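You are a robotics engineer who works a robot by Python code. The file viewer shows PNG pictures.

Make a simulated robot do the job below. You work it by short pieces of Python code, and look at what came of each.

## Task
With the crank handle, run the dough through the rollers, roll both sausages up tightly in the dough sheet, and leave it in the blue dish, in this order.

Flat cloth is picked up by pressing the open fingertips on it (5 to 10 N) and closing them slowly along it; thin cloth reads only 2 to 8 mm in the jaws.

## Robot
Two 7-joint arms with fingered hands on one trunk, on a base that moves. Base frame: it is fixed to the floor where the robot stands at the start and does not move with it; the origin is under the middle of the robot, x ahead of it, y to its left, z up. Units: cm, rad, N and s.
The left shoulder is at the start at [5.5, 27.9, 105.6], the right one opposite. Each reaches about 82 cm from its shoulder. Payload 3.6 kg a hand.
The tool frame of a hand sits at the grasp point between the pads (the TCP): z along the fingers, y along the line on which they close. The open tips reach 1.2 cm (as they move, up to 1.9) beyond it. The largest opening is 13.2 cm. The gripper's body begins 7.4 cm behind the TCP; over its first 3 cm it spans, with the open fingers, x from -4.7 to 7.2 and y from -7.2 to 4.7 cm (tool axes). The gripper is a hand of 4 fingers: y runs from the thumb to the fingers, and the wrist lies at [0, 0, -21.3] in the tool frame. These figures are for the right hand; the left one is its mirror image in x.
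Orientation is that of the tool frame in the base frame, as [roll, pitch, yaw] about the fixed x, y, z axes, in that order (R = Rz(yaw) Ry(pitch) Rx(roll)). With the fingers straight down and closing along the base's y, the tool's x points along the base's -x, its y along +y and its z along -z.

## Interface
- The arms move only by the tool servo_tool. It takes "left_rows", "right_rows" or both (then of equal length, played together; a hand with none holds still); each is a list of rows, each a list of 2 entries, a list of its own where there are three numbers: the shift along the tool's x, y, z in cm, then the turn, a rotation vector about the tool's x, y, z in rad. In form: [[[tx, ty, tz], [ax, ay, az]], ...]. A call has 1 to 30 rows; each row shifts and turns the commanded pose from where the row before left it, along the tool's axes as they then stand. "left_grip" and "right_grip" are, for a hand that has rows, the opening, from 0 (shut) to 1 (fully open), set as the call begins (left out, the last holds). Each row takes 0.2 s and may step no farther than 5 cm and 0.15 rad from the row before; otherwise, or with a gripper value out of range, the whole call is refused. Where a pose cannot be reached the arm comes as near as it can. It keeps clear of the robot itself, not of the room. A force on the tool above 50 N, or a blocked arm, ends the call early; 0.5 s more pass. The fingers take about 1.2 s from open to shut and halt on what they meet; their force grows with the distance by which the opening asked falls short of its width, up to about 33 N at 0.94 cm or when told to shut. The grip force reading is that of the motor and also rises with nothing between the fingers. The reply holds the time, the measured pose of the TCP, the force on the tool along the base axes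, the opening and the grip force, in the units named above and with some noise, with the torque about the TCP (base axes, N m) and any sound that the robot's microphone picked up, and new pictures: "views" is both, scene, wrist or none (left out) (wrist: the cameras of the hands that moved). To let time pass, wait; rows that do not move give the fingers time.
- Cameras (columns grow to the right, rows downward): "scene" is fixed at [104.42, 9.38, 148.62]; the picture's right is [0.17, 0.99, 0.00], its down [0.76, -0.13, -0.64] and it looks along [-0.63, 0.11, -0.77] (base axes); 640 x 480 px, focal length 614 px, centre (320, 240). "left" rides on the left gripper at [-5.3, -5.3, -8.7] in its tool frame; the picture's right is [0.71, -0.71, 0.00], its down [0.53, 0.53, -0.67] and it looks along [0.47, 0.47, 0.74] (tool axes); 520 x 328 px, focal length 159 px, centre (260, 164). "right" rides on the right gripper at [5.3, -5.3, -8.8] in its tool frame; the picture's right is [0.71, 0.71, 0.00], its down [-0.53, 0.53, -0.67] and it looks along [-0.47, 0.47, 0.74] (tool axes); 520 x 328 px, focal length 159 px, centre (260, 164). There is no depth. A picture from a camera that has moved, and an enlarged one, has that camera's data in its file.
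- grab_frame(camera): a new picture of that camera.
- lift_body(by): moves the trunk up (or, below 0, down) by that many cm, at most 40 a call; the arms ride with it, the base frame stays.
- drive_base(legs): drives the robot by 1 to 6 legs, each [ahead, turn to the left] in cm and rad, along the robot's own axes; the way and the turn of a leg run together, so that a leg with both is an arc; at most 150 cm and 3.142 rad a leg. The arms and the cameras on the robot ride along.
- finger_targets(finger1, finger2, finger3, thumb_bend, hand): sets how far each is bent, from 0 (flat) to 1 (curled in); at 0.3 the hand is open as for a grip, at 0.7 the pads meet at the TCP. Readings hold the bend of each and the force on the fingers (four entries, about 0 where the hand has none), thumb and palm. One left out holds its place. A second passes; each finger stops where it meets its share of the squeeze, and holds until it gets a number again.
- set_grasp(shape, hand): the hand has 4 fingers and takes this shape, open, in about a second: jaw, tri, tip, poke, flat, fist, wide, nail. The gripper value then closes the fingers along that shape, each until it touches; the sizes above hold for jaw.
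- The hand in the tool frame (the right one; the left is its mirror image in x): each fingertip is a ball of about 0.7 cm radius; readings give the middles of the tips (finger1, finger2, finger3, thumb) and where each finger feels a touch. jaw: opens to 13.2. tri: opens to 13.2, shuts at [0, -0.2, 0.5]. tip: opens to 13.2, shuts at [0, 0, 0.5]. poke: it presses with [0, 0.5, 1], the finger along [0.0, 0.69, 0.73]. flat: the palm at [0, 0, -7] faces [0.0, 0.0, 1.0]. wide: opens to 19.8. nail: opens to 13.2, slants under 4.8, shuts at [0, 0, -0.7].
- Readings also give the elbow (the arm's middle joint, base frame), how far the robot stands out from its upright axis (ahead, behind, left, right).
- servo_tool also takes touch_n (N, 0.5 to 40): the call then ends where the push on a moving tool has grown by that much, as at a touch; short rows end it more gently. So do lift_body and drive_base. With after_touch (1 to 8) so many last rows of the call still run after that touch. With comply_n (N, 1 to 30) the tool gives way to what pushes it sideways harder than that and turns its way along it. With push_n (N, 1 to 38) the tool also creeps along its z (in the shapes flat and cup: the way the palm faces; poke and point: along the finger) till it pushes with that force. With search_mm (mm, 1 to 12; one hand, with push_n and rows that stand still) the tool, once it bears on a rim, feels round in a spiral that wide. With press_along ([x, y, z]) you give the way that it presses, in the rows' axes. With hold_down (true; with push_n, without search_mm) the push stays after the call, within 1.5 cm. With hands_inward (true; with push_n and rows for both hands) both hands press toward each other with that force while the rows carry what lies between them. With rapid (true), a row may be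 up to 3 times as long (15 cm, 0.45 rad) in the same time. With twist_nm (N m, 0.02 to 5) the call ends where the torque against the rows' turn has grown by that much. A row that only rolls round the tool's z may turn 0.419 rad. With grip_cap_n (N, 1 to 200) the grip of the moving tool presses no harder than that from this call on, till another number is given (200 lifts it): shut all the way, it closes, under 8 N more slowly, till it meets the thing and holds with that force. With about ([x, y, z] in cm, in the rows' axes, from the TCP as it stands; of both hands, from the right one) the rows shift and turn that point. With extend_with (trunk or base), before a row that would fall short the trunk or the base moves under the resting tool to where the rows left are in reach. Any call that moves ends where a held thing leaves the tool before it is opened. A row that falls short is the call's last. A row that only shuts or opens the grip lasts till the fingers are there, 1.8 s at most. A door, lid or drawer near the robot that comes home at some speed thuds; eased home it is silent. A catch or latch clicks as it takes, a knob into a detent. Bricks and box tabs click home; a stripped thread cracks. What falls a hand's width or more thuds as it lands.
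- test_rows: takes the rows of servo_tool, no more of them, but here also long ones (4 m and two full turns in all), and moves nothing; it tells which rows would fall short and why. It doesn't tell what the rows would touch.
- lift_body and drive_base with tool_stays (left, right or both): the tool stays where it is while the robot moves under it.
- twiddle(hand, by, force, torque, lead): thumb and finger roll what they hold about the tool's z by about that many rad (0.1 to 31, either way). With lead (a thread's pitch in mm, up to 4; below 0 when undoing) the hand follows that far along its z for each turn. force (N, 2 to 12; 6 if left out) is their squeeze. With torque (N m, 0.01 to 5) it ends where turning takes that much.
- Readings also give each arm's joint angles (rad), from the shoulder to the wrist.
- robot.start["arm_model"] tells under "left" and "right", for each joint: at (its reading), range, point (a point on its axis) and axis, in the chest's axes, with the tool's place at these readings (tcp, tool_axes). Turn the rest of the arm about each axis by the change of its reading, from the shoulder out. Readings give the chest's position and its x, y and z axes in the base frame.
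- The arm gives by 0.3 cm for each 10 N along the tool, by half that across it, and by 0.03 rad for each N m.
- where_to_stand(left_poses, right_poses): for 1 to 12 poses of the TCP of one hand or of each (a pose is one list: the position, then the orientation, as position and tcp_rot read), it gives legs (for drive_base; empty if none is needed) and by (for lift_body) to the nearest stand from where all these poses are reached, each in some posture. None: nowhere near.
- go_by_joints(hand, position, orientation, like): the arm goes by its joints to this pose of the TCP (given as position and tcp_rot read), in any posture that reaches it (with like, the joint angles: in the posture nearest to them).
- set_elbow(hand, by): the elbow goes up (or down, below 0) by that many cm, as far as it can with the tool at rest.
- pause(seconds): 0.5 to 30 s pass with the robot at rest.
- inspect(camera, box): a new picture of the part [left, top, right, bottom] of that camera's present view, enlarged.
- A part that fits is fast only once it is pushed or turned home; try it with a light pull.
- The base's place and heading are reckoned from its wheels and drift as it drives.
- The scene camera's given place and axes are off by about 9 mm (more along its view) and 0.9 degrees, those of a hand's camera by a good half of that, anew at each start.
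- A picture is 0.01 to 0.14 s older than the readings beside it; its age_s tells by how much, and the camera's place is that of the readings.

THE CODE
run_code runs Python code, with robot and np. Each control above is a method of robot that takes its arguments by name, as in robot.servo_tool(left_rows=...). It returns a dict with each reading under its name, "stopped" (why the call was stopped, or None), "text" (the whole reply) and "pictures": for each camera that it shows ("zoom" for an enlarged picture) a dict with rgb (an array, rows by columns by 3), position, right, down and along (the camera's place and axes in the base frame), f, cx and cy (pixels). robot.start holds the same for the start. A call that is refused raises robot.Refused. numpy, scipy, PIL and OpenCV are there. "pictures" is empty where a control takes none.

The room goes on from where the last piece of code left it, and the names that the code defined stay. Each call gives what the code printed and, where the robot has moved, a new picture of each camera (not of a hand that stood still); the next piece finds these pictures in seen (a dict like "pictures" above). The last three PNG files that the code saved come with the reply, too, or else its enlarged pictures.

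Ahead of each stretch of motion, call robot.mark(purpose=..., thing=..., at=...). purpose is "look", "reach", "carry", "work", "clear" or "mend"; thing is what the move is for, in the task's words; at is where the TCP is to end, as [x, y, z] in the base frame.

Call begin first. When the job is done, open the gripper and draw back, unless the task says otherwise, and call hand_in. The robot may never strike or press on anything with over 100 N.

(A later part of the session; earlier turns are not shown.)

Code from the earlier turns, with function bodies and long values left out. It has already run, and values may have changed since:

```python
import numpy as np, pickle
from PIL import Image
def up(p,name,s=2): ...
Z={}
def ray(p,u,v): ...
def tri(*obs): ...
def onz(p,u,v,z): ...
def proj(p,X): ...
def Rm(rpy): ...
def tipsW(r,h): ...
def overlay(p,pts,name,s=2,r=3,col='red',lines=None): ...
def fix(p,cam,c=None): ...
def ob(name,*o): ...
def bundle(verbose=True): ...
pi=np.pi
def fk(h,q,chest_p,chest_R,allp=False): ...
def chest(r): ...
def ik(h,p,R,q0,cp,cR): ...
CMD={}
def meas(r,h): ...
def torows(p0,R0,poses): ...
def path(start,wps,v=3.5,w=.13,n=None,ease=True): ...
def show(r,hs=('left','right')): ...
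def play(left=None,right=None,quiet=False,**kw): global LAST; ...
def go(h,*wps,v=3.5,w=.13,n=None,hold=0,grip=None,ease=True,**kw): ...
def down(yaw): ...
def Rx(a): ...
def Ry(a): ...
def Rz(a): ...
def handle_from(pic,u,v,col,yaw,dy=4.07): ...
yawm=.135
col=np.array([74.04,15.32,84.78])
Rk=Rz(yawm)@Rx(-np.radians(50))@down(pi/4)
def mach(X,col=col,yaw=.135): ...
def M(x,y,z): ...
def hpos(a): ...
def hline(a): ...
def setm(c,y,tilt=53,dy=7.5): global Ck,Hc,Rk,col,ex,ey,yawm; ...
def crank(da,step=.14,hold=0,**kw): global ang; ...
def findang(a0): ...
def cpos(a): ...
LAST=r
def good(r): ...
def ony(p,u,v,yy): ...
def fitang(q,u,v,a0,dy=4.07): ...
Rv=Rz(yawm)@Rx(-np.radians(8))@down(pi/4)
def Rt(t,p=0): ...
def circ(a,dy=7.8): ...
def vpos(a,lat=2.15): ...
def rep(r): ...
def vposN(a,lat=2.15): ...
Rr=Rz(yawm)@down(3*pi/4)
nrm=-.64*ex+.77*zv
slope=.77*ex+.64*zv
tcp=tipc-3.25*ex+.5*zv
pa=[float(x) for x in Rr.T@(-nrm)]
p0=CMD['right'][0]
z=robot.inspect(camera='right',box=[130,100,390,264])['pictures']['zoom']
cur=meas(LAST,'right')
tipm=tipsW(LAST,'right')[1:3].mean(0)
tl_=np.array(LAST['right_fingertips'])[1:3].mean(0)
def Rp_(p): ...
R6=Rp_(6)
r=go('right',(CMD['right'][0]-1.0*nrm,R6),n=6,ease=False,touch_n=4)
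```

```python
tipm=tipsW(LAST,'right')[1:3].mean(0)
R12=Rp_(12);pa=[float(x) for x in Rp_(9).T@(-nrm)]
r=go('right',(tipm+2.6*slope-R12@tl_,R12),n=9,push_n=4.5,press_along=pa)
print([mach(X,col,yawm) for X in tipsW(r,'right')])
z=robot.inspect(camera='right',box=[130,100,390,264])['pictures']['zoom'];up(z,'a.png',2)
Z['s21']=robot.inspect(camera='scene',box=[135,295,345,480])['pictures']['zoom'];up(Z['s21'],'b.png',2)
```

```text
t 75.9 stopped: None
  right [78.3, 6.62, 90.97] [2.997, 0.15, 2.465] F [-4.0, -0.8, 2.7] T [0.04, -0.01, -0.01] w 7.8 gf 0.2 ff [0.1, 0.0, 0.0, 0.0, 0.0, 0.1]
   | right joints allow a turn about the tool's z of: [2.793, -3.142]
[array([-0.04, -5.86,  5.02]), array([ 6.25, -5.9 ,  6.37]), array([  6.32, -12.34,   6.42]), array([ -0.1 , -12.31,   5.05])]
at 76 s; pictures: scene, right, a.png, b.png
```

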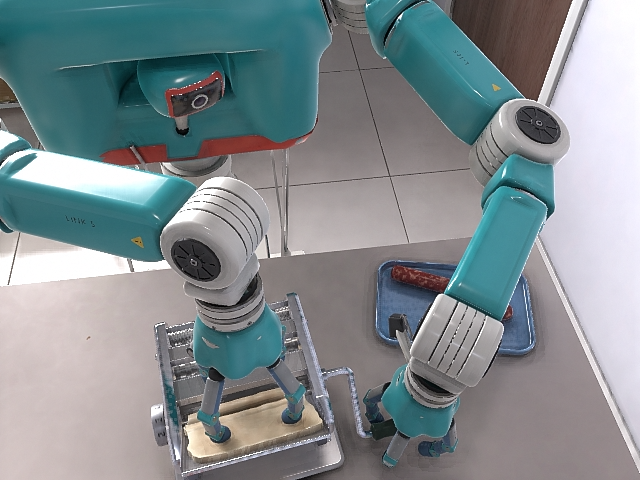

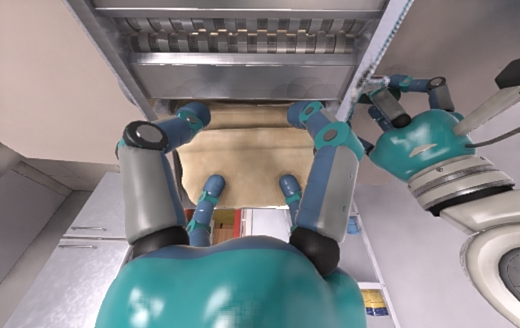

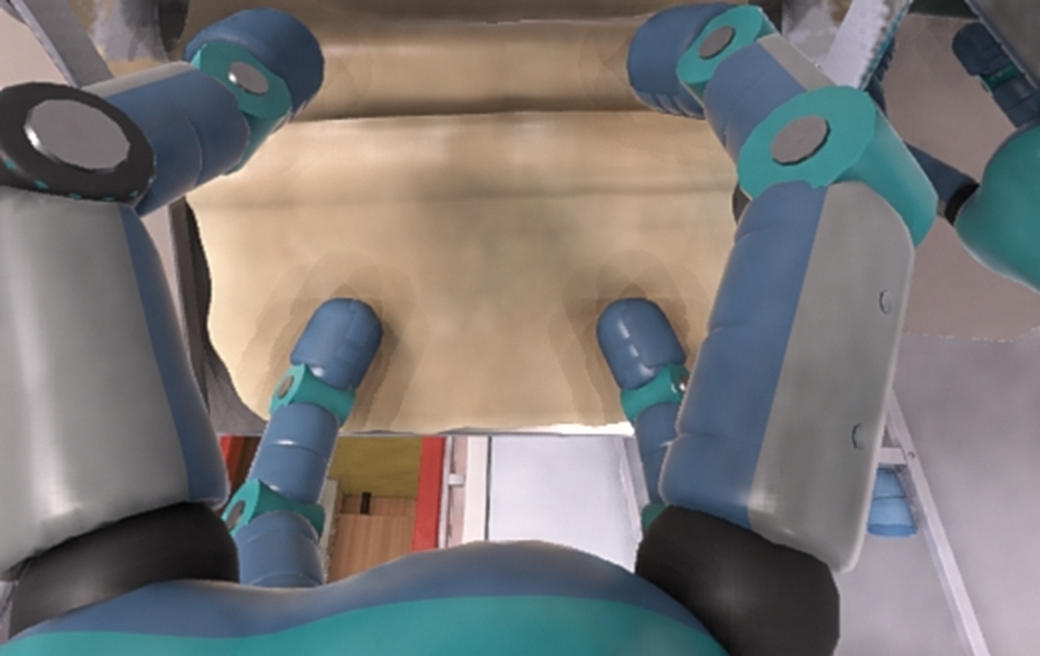

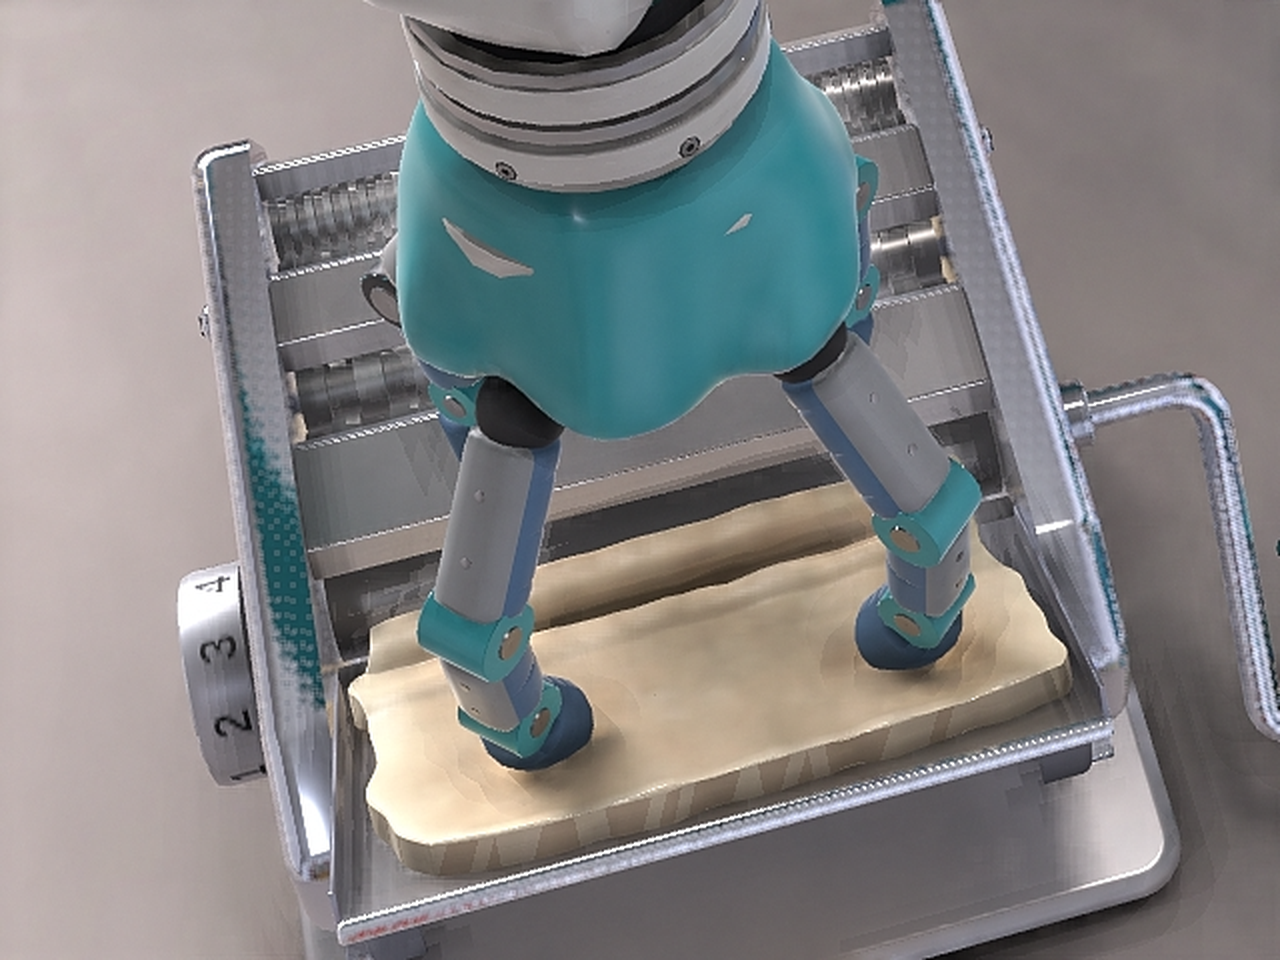

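```python
a_=robot.inspect(camera='scene',box=[165,395,225,455])['pictures']['zoom'];b_=robot.inspect(camera='scene',box=[275,365,335,425])['pictures']['zoom']
Image.fromarray(np.hstack([a_['rgb'],b_['rgb']])).save('a.png')
z=robot.inspect(camera='right',box=[150,80,370,170])['pictures']['zoom'];up(z,'b.png',2.5)
up(robot.grab_frame(camera='left')['pictures']['left'],'c.png',2)
```

```text
at 76 s; pictures: a.png, b.png, c.png
```

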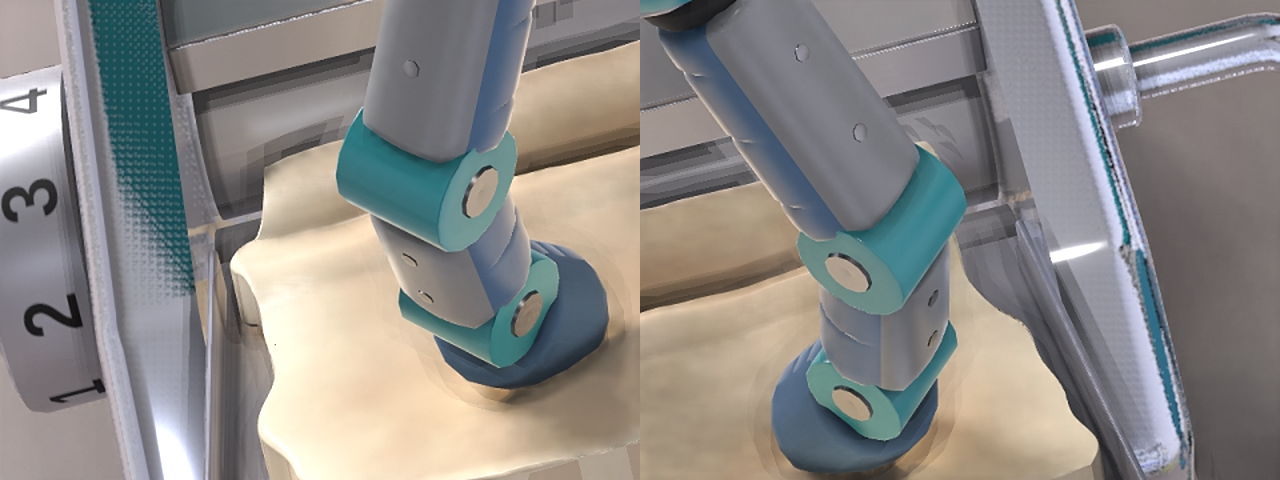

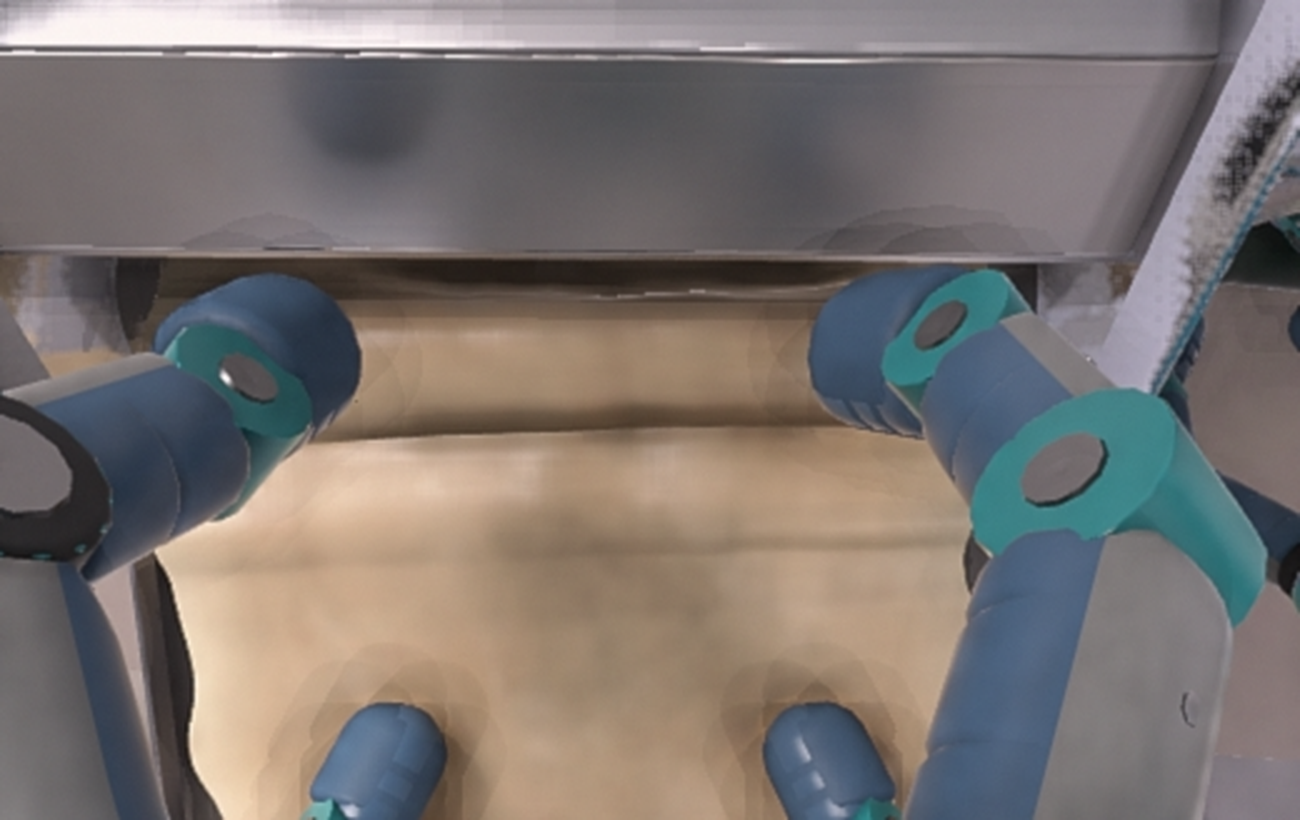

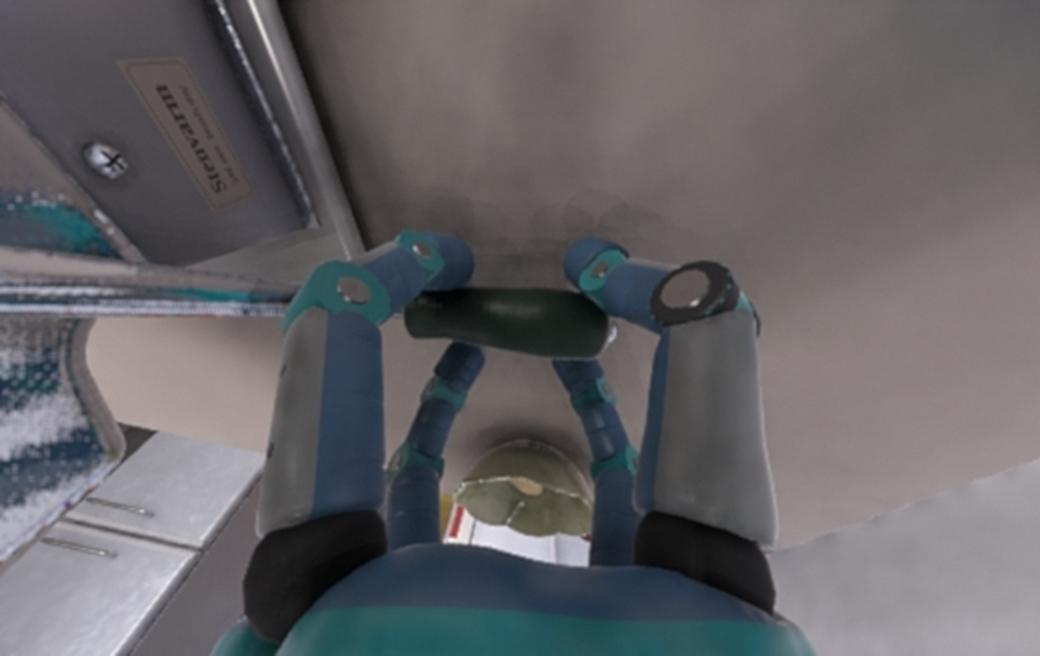

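```python
robot.mark(purpose='work',thing='crank handle',at=list(vpos(-.45)))
p0=CMD['left'][0]
r=go('left',(vpos(.98),Rv),n=3,quiet=True);rep(r)
r=play(left=[(vpos(a),Rv) for a in np.r_[.92,np.linspace(.8,.3,5),.25]],quiet=True);rep(r)
if np.linalg.norm(r['left_contact_force'])<7:
    r=play(left=[(vpos(a),Rv) for a in np.r_[.2,np.linspace(.1,-.4,5),-.45]],quiet=True);rep(r)
z=robot.inspect(camera='right',box=[130,70,390,234])['pictures']['zoom'];up(z,'a.png',2)
Z['s22']=robot.inspect(camera='scene',box=[135,295,345,480])['pictures']['zoom'];up(Z['s22'],'b.png',2)
L7=robot.grab_frame(camera='left')['pictures']['left'];up(L7,'c.png',3)
```

```text
t 77.0 None pos [78.53, 23.81, 80.23] F [0.4, -1.0, 0.1] rho [2.93 3.   3.01 2.96] ff [0.0, 0.0, 0.0, 0.1, 0.0, 0.0] gf 0.2 R [-3.8, -0.3, 1.0] [78.33, 6.63, 90.99]
t 78.9 None pos [73.66, 23.02, 76.97] F [7.4, 0.8, 4.6] rho [2.93 3.   3.17 2.96] ff [0.1, 0.6, 6.1, 0.0, 0.0, 0.0] gf 0.0 R [-3.5, -0.3, 1.3] [78.34, 6.64, 90.98]
at 79 s; pictures: scene, left, a.png, b.png, c.png
```

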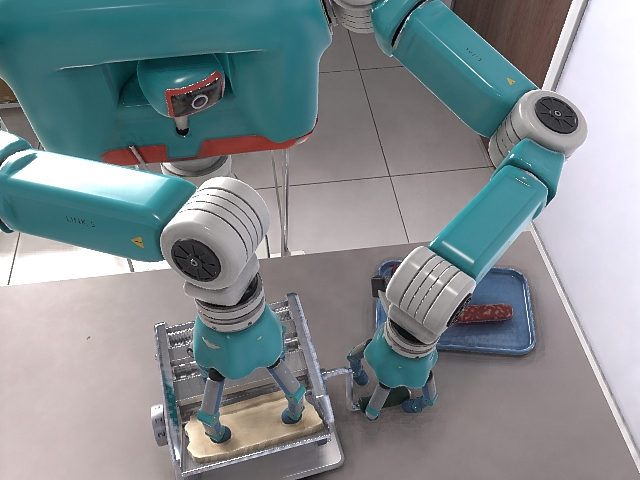

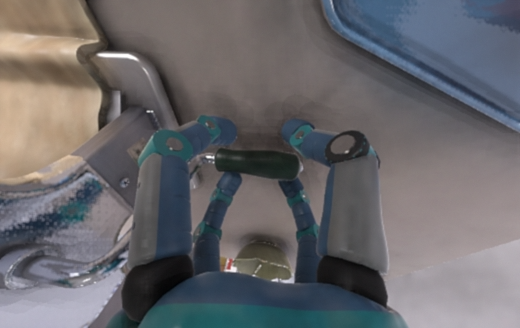

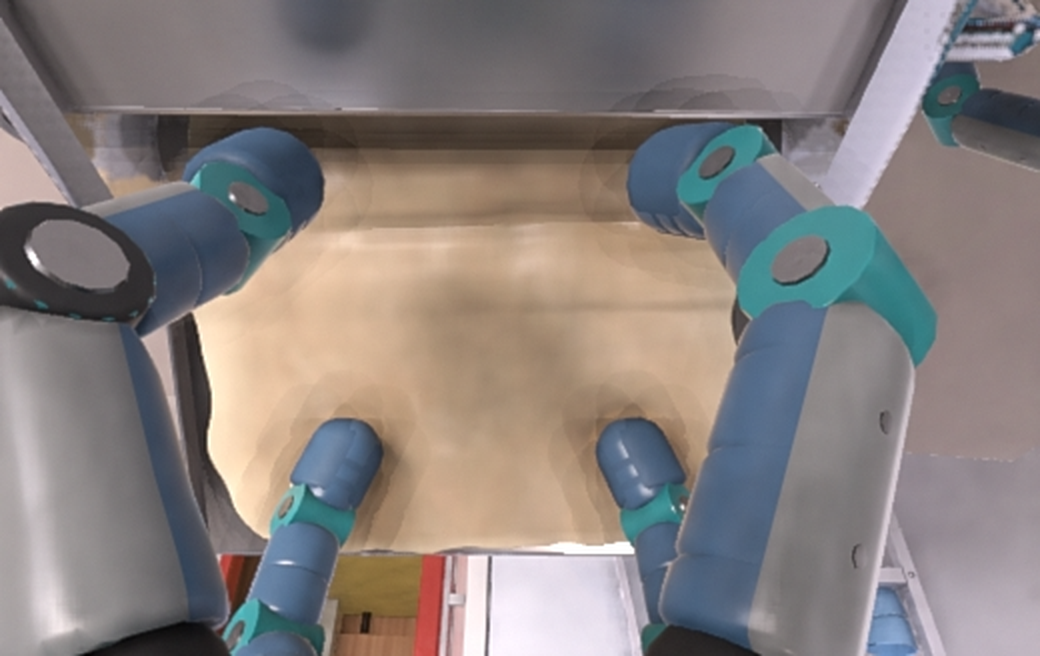

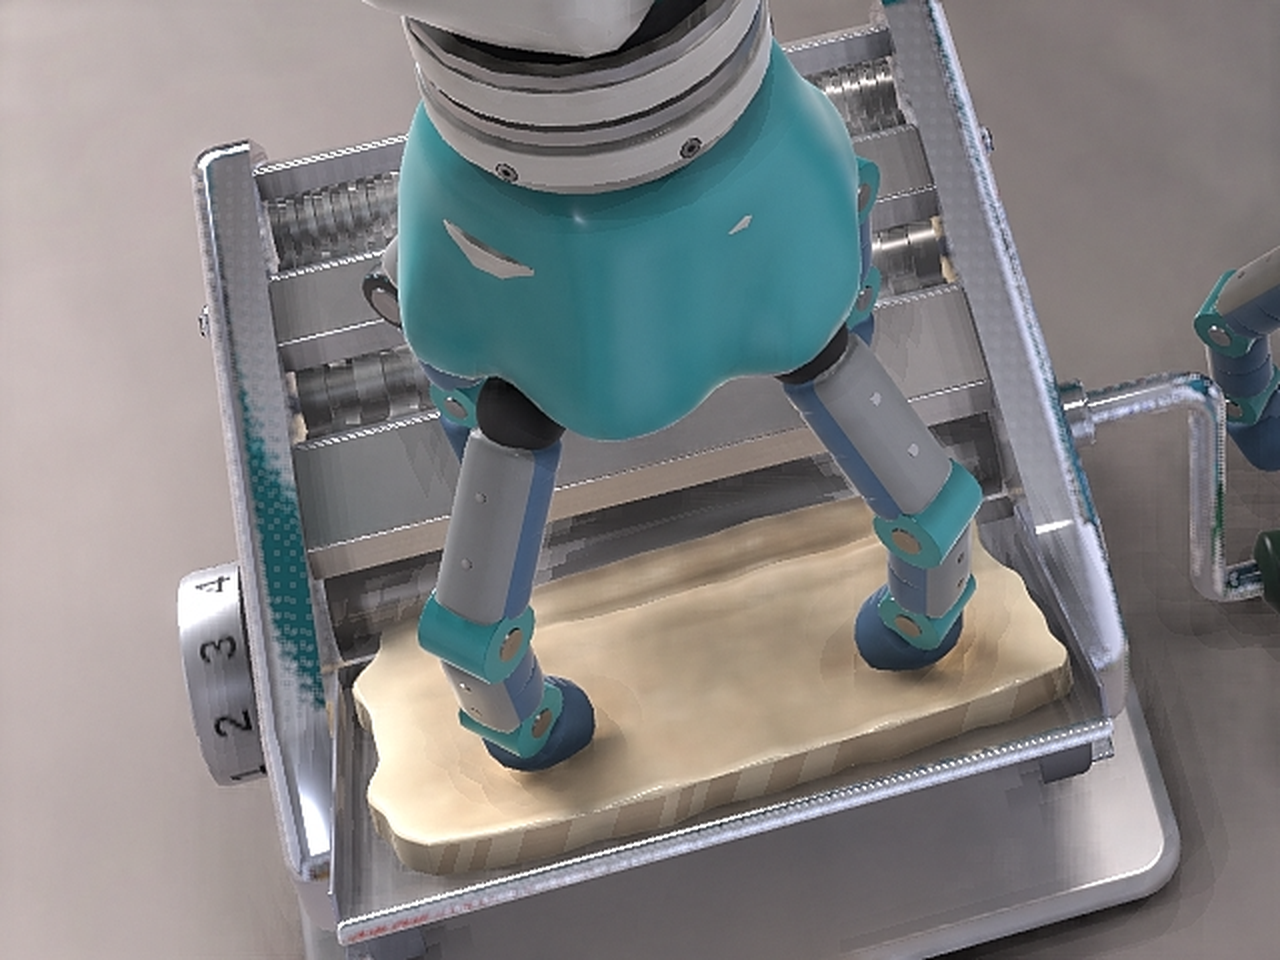

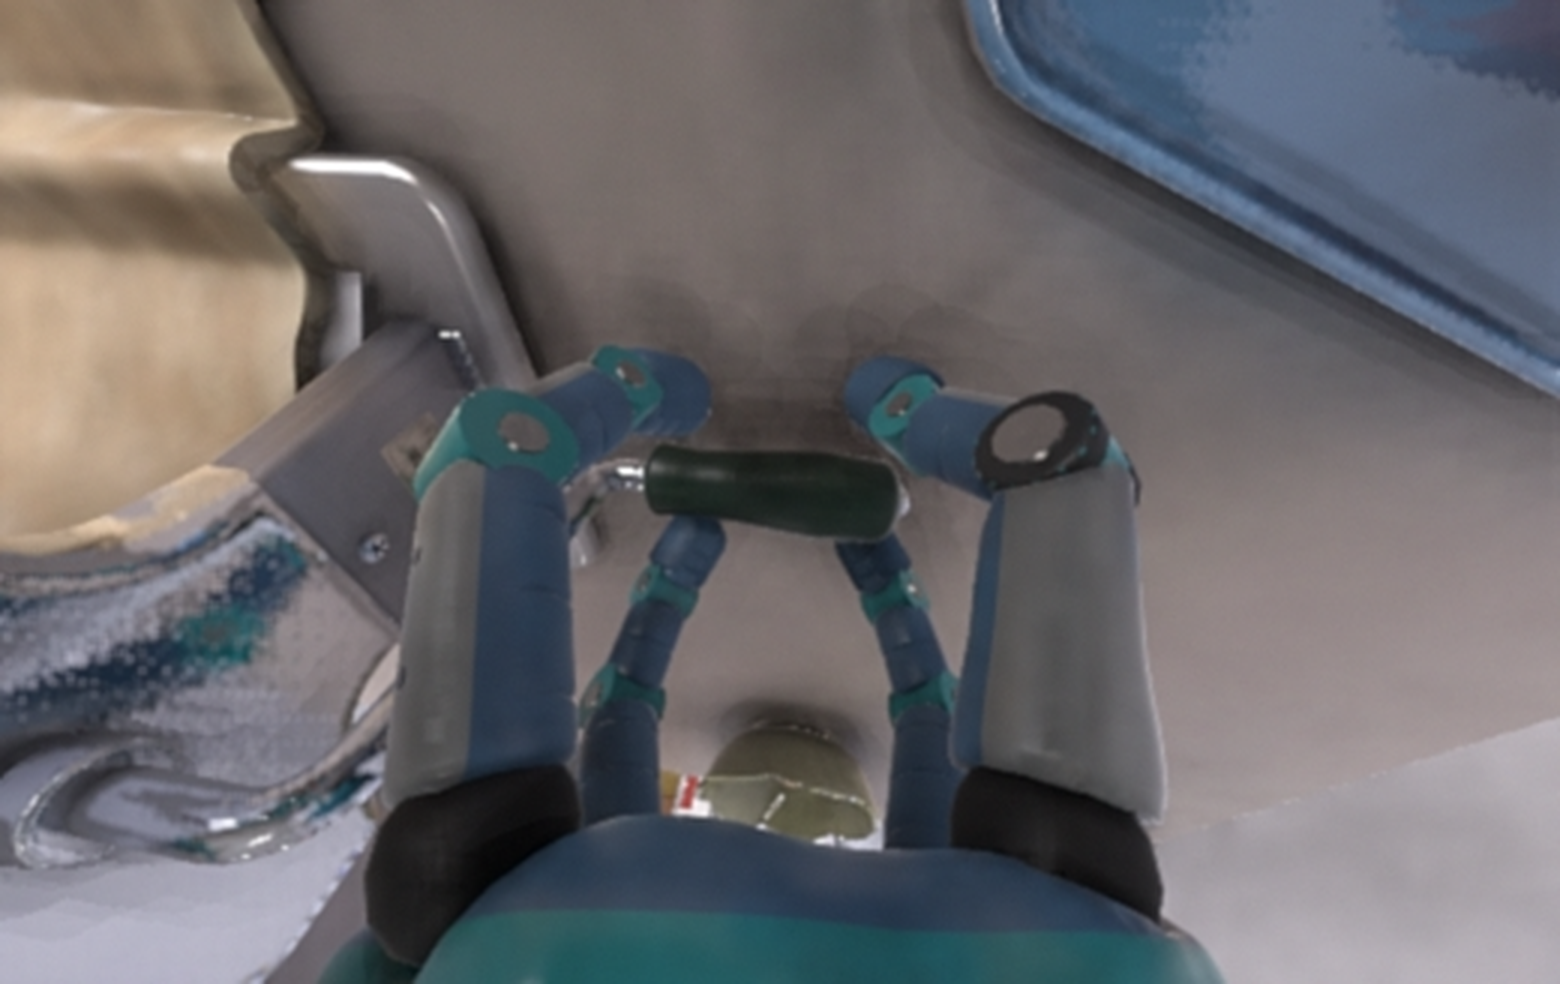

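```python
robot.mark(purpose='mend',thing='dough (to pull the pleat straight)',at=LAST['right_position'])
CMD['right']=meas(LAST,'right')
r=go('right',(CMD['right'][0]+.6*slope,CMD['right'][1]),n=4,push_n=4.5,press_along=pa)
print([mach(X,col,yawm) for X in tipsW(r,'right')]);rep(r)
z=robot.inspect(camera='right',box=[130,70,390,234])['pictures']['zoom'];up(z,'a.png',2)
Z['s22']=robot.inspect(camera='scene',box=[135,295,345,480])['pictures']['zoom'];up(Z['s22'],'b.png',2)
```

```text
t 80.2 stopped: None
  right [78.74, 6.64, 91.37] [2.999, 0.148, 2.466] F [-5.1, -1.2, 0.2] T [0.03, -0.01, -0.05] w 7.71 gf 0.1 ff [0.0, 0.0, 0.0, 0.0, 0.0, 0.0]
   | right joints allow a turn about the tool's z of: [2.793, -3.142]
[array([ 0.39, -5.89,  5.43]), array([ 6.66, -5.93,  6.76]), array([  6.67, -12.34,   6.75]), array([  0.33, -12.34,   5.46])]
t 80.2 None pos [73.63, 23.13, 76.85] F [6.3, 2.7, 1.1] rho [2.93 3.   3.17 2.96] ff [0.1, 0.0, 7.0, 0.0, 0.0, 0.0] gf 0.1 R [-5.1, -1.2, 0.2] [78.74, 6.64, 91.37]
at 80 s; pictures: scene, right, a.png, b.png
```

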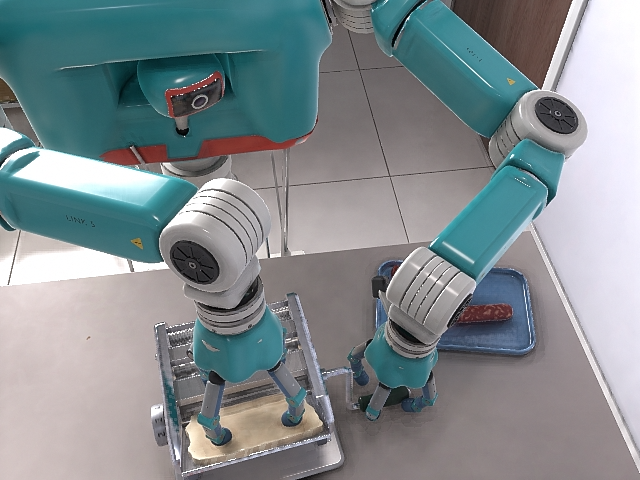

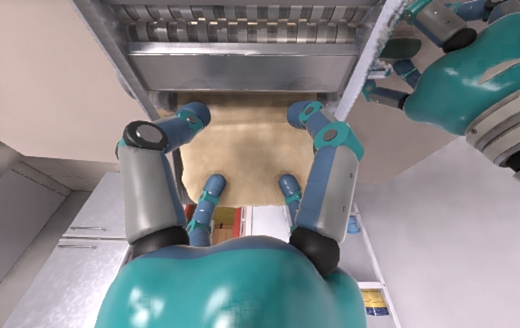

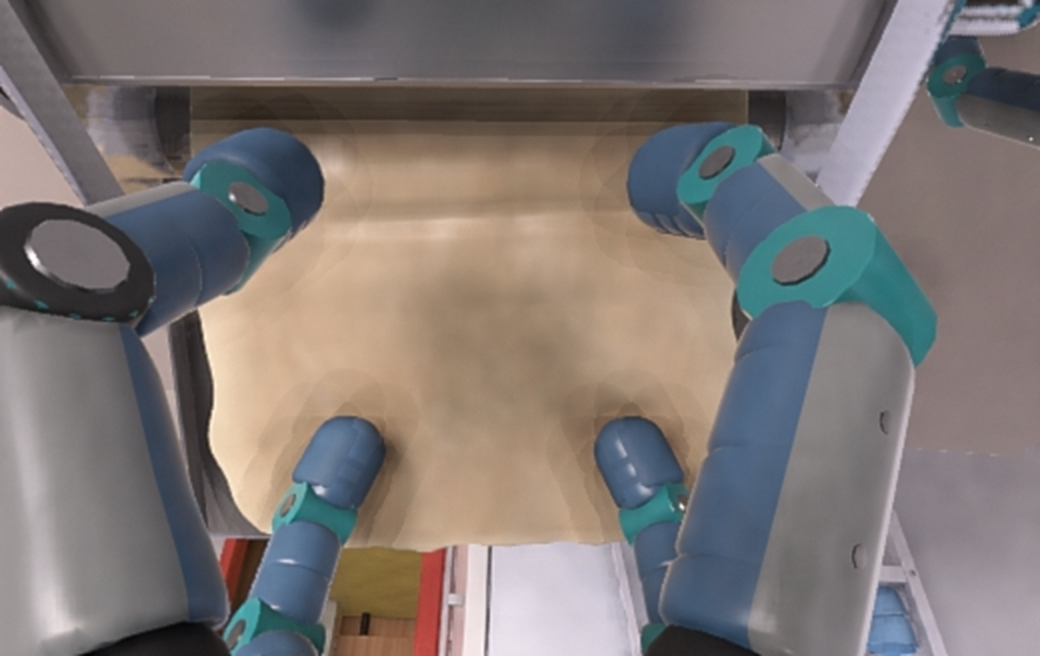

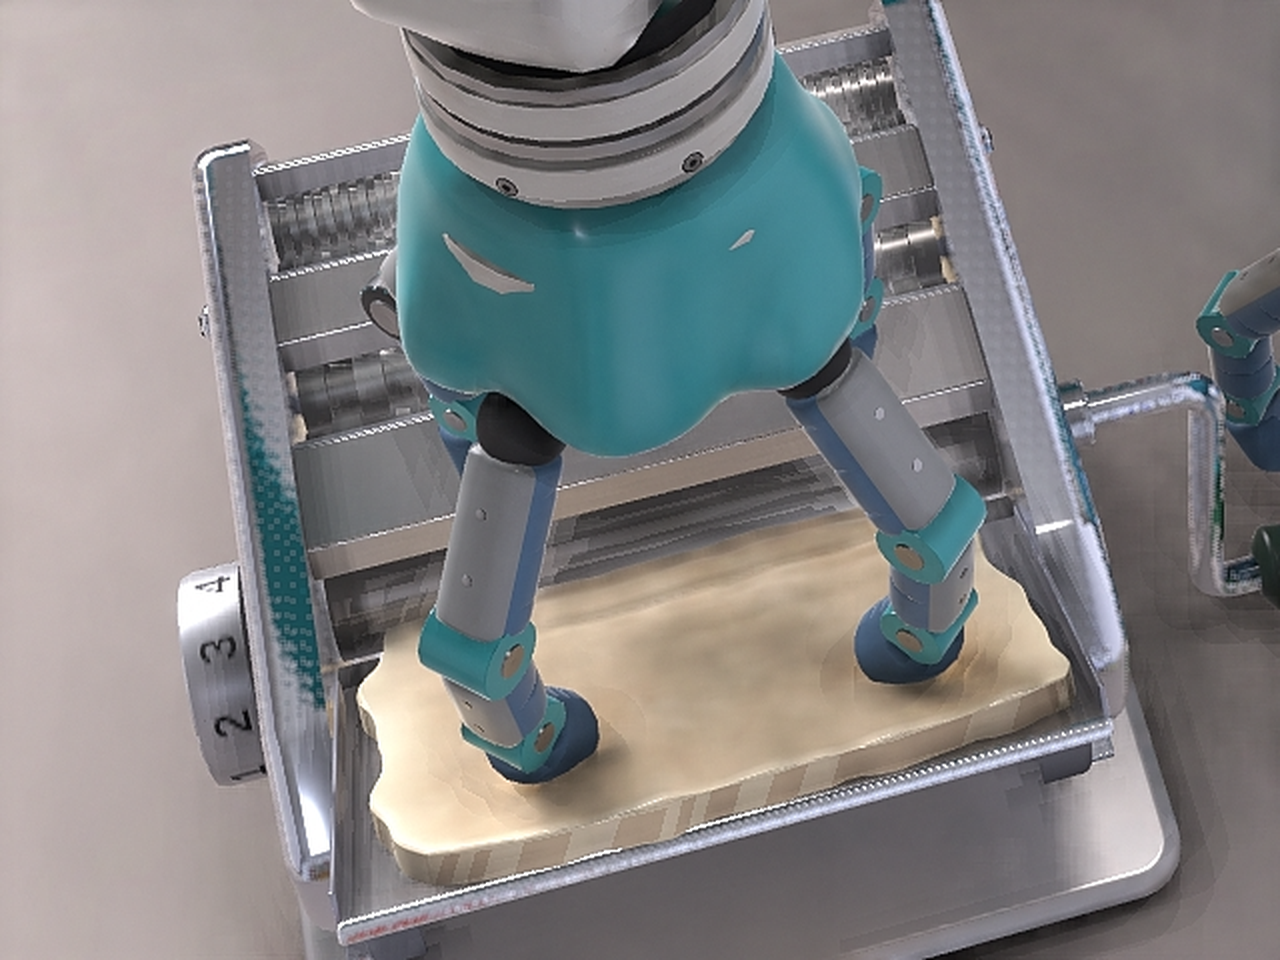

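```python
Rh=Rz(yawm)@Rx(.42)@down(3*pi/4);dn=[float(x) for x in Rh.T@np.array([0,0,-1.])]
hold_p=M(-1.15,-8.3,0);hold_p[2]=89.9
robot.mark(purpose='reach',thing='pasta machine (to hold it steady)',at=list(hold_p))
CMD['right']=meas(LAST,'right')
r=go('right',(CMD['right'][0]+1.6*nrm,CMD['right'][1]),n=2,quiet=True)
CMD['right']=meas(r,'right')
r=go('right',(hold_p+[0,0,1.6],Rh),n=8,hold=1,grip=0)
rho=np.linalg.norm(np.array(r['right_fingertips'])[:,:2],axis=1);print(rho)
if rho.max()<1.1:
    r=go('right',(hold_p-[0,0,.5],Rh),n=3,quiet=True)
    r=play(right=[CMD['right']]*6,push_n=32,press_along=dn,hold_down=True)
    print([mach(X,col,yawm) for X in tipsW(r,'right')])
```

```text
t 83.4 stopped: None
  right [74.07, 6.97, 91.66] [2.833, -0.295, 2.518] F [0.4, -0.4, 0.1] T [0.0, 0.01, 0.01] w 1.81 gf 0.1 ff [0.0, 0.1, 0.0, 0.0, 0.1, 0.0]
   | right joints allow a turn about the tool's z of: [2.793, -3.142]
[1.58012658 2.000025   2.10002381 1.25143917]
at 83 s; pictures: scene, right
```

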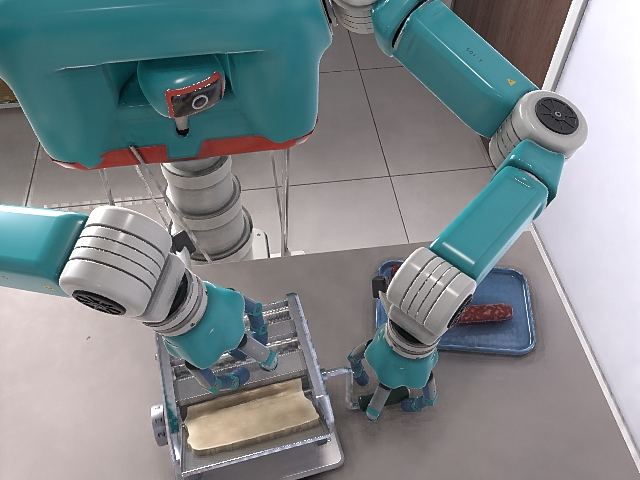

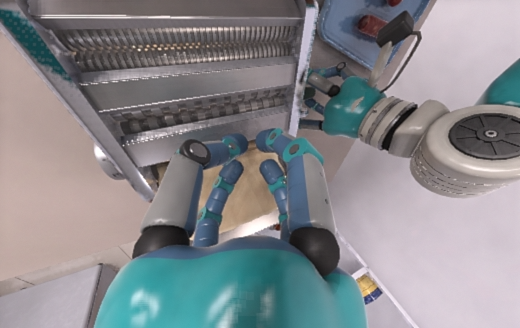

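```python
CMD['right']=meas(LAST,'right')
r=go('right',(hold_p,Rh),n=4,quiet=True)
rho=np.linalg.norm(np.array(r['right_fingertips'])[:,:2],axis=1);print(rho)
assert rho.max()<1.1
r=play(right=[CMD['right']]*7,push_n=32,press_along=dn,hold_down=True)
print([mach(X,col,yawm) for X in tipsW(r,'right')])
Z['s23']=robot.inspect(camera='scene',box=[135,295,345,480])['pictures']['zoom']
assert r['right_contact_force'][2]>22
robot.mark(purpose='work',thing='crank handle',at=list(vpos(-.8)))
r=play(left=[(vpos(a),Rv) for a in np.r_[.2,np.linspace(.07,-.74,7),-.8]],quiet=True);rep(r)
Z['s24']=robot.inspect(camera='scene',box=[135,295,345,480])['pictures']['zoom']
Image.fromarray(np.hstack([Z['s23']['rgb'],Z['s24']['rgb']])).save('a.png')
L8=fix(robot.grab_frame(camera='left')['pictures']['left'],'left');overlay(L8,[],'b.png',3,lines=[hline(-.9)])
```

```text
[0.58034473 0.48166378 0.58137767 0.23769729]
t 87.0 stopped: None
  right [74.18, 6.99, 88.88] [2.819, -0.29, 2.532] F [0.3, -3.1, 32.3] T [-0.03, 0.0, 0.04] w 0.0 gf 32.7 ff [0.0, 0.0, 0.0, 0.0, 0.0, 0.1]
   | right joints allow a turn about the tool's z of: [2.793, -3.142]
[array([-1.46, -7.66,  3.71]), array([-0.73, -7.76,  3.88]), array([-0.61, -8.54,  3.59]), array([-1.15, -8.25,  3.68])]
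t 89.2 None pos [65.39, 22.23, 79.03] F [10.0, 2.1, -1.6] rho [2.93 3.23 3.01 2.96] ff [0.0, 4.1, 5.4, 0.0, 0.0, 0.0] gf 0.1 R [-1.2, -3.8, 31.6] [74.18, 6.99, 88.88]
at 89 s; pictures: scene, right, left, a.png, b.png
```

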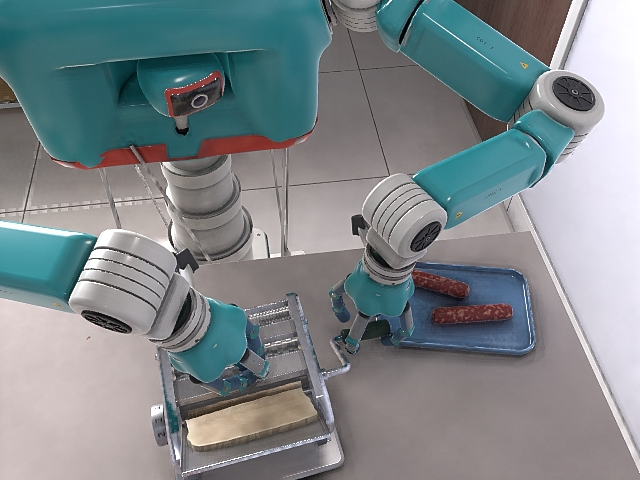

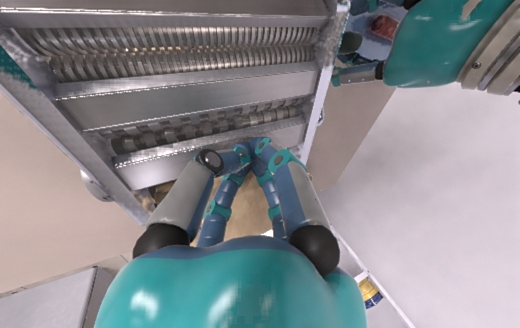

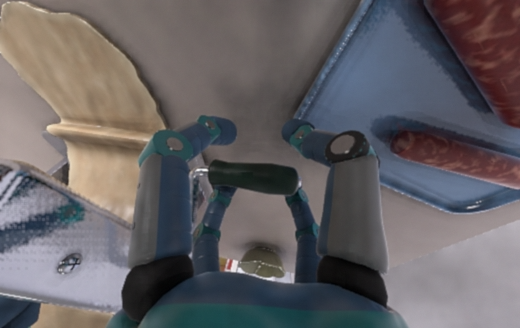

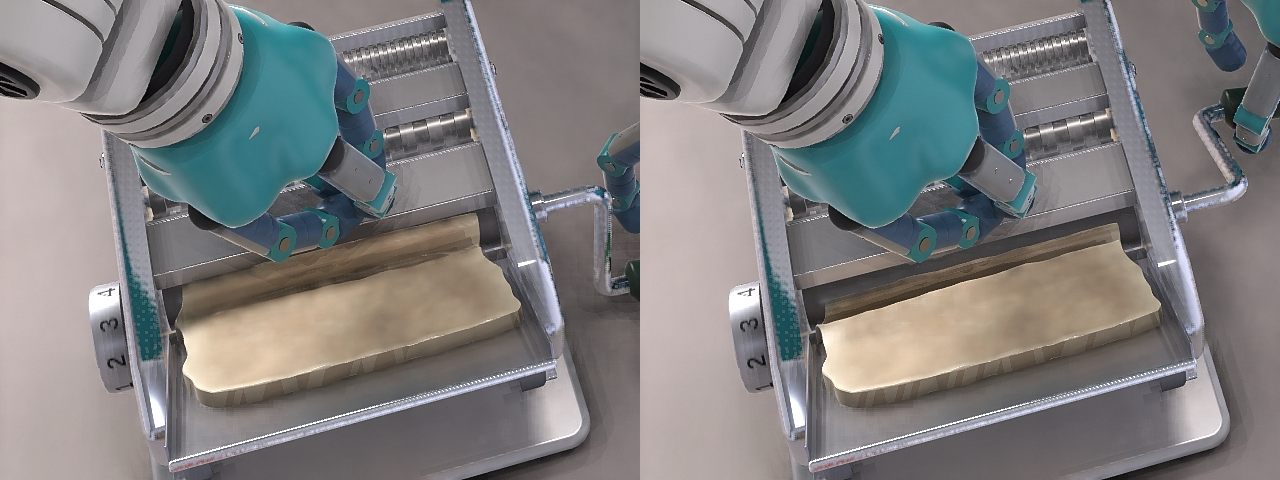

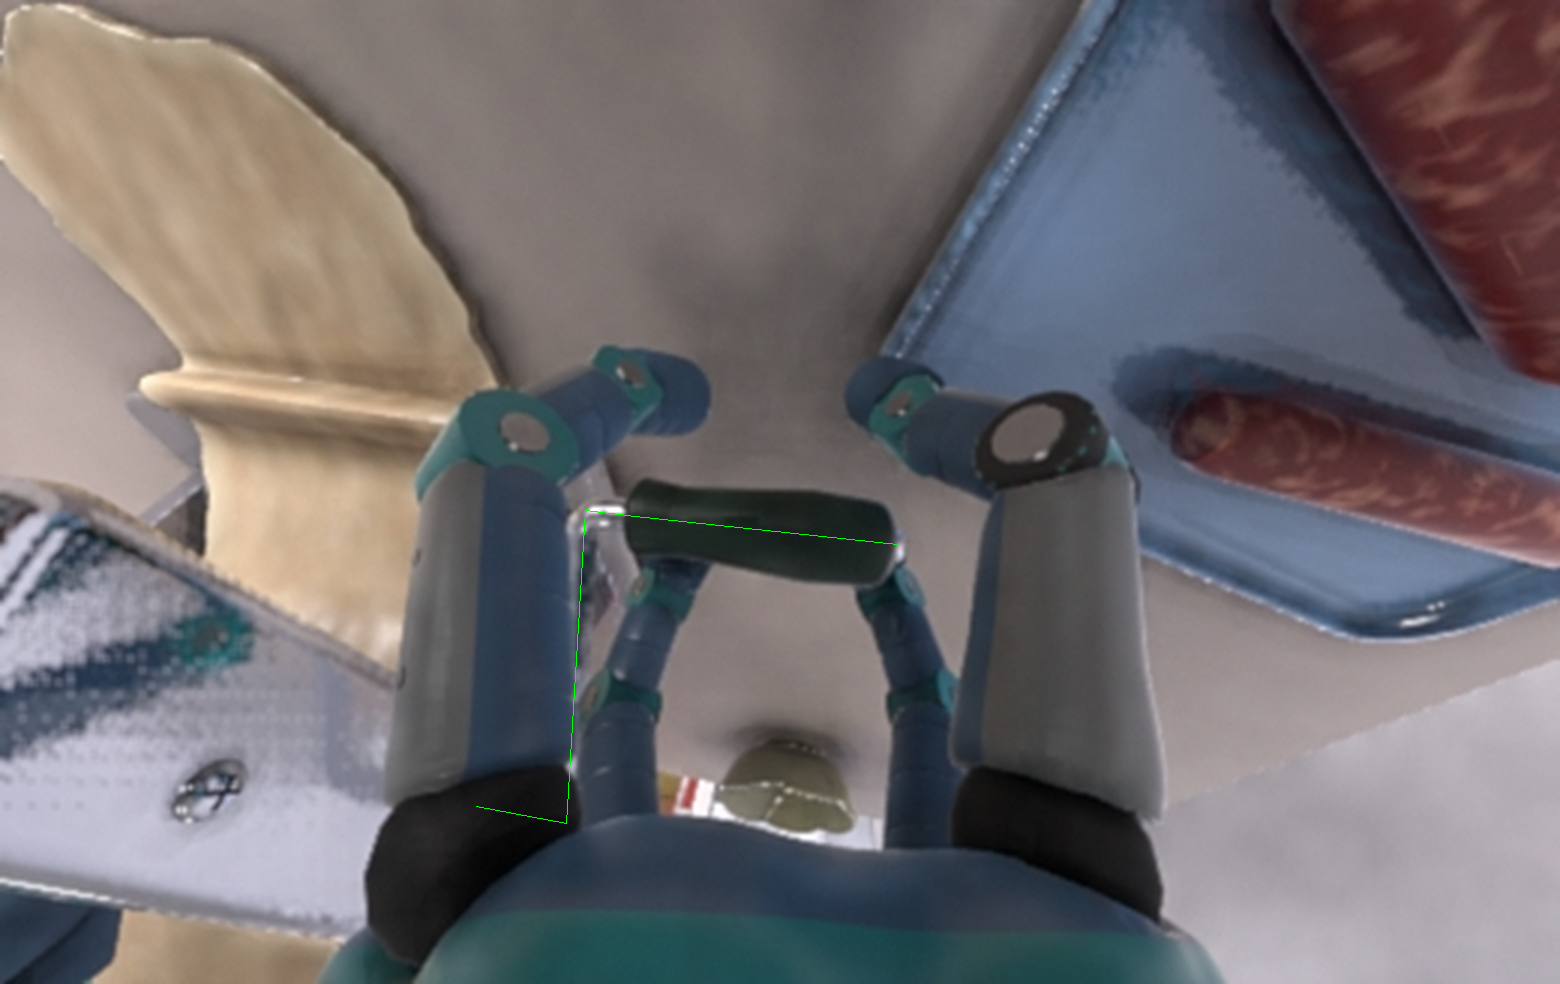

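```python
setm([74.22,15.33,84.78],.12,tilt=53,dy=7.6);OFF=0.05;ang=-.9
robot.mark(purpose='work',thing='crank handle',at=list(cpos(-1.6)))
r=go('left',(cpos(ang),Rk),w=.11,quiet=True);rep(r)
r=play(left=[CMD['left']]*3,left_grip=.2,quiet=True);rep(r)
r=crank(-.7,step=.14)
Z['s25']=robot.inspect(camera='scene',box=[135,295,345,480])['pictures']['zoom']
A=[Z[k]['rgb'][190:440,130:570] for k in('s16','s23','s24','s25')]
Image.fromarray(np.vstack([np.hstack(A[:2]),np.hstack(A[2:])])).resize((1408,800),Image.LANCZOS).save('a.png')
z=robot.inspect(camera='left',box=[150,0,410,164])['pictures']['zoom'];up(z,'b.png',2)
```

```text
t 91.5 None pos [66.47, 22.34, 79.57] F [0.5, 0.5, -0.1] rho [2.93 2.99 3.03 2.96] ff [0.0, 0.1, 0.0, 0.0, 0.1, 0.0] gf 0.1 R [0.9, -2.2, 30.9] [74.18, 6.99, 88.87]
t 93.0 None pos [66.45, 22.31, 79.62] F [-1.5, 0.3, 1.1] rho [1.71 1.61 1.8  1.97] ff [2.6, 1.0, 1.8, 0.0, 2.1, 0.0] gf 3.0 R [1.6, -1.8, 31.6] [74.18, 6.99, 88.87]
stopped in row 5 (left hand): the held thing left the tool; the commanded pose is now the measured one
t 94.3 ang -1.13 Ft,Fr,Fy 0.8 -2.9 -1.1 rho [0.79 0.88 2.6  1.41] ff [0.1, 1.5, 13.0, 0.1, 11.4, 0.1] R [0.8, -2.4, 31.1] [74.18, 6.99, 88.87]
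at 94 s; pictures: scene, left, a.png, b.png
```

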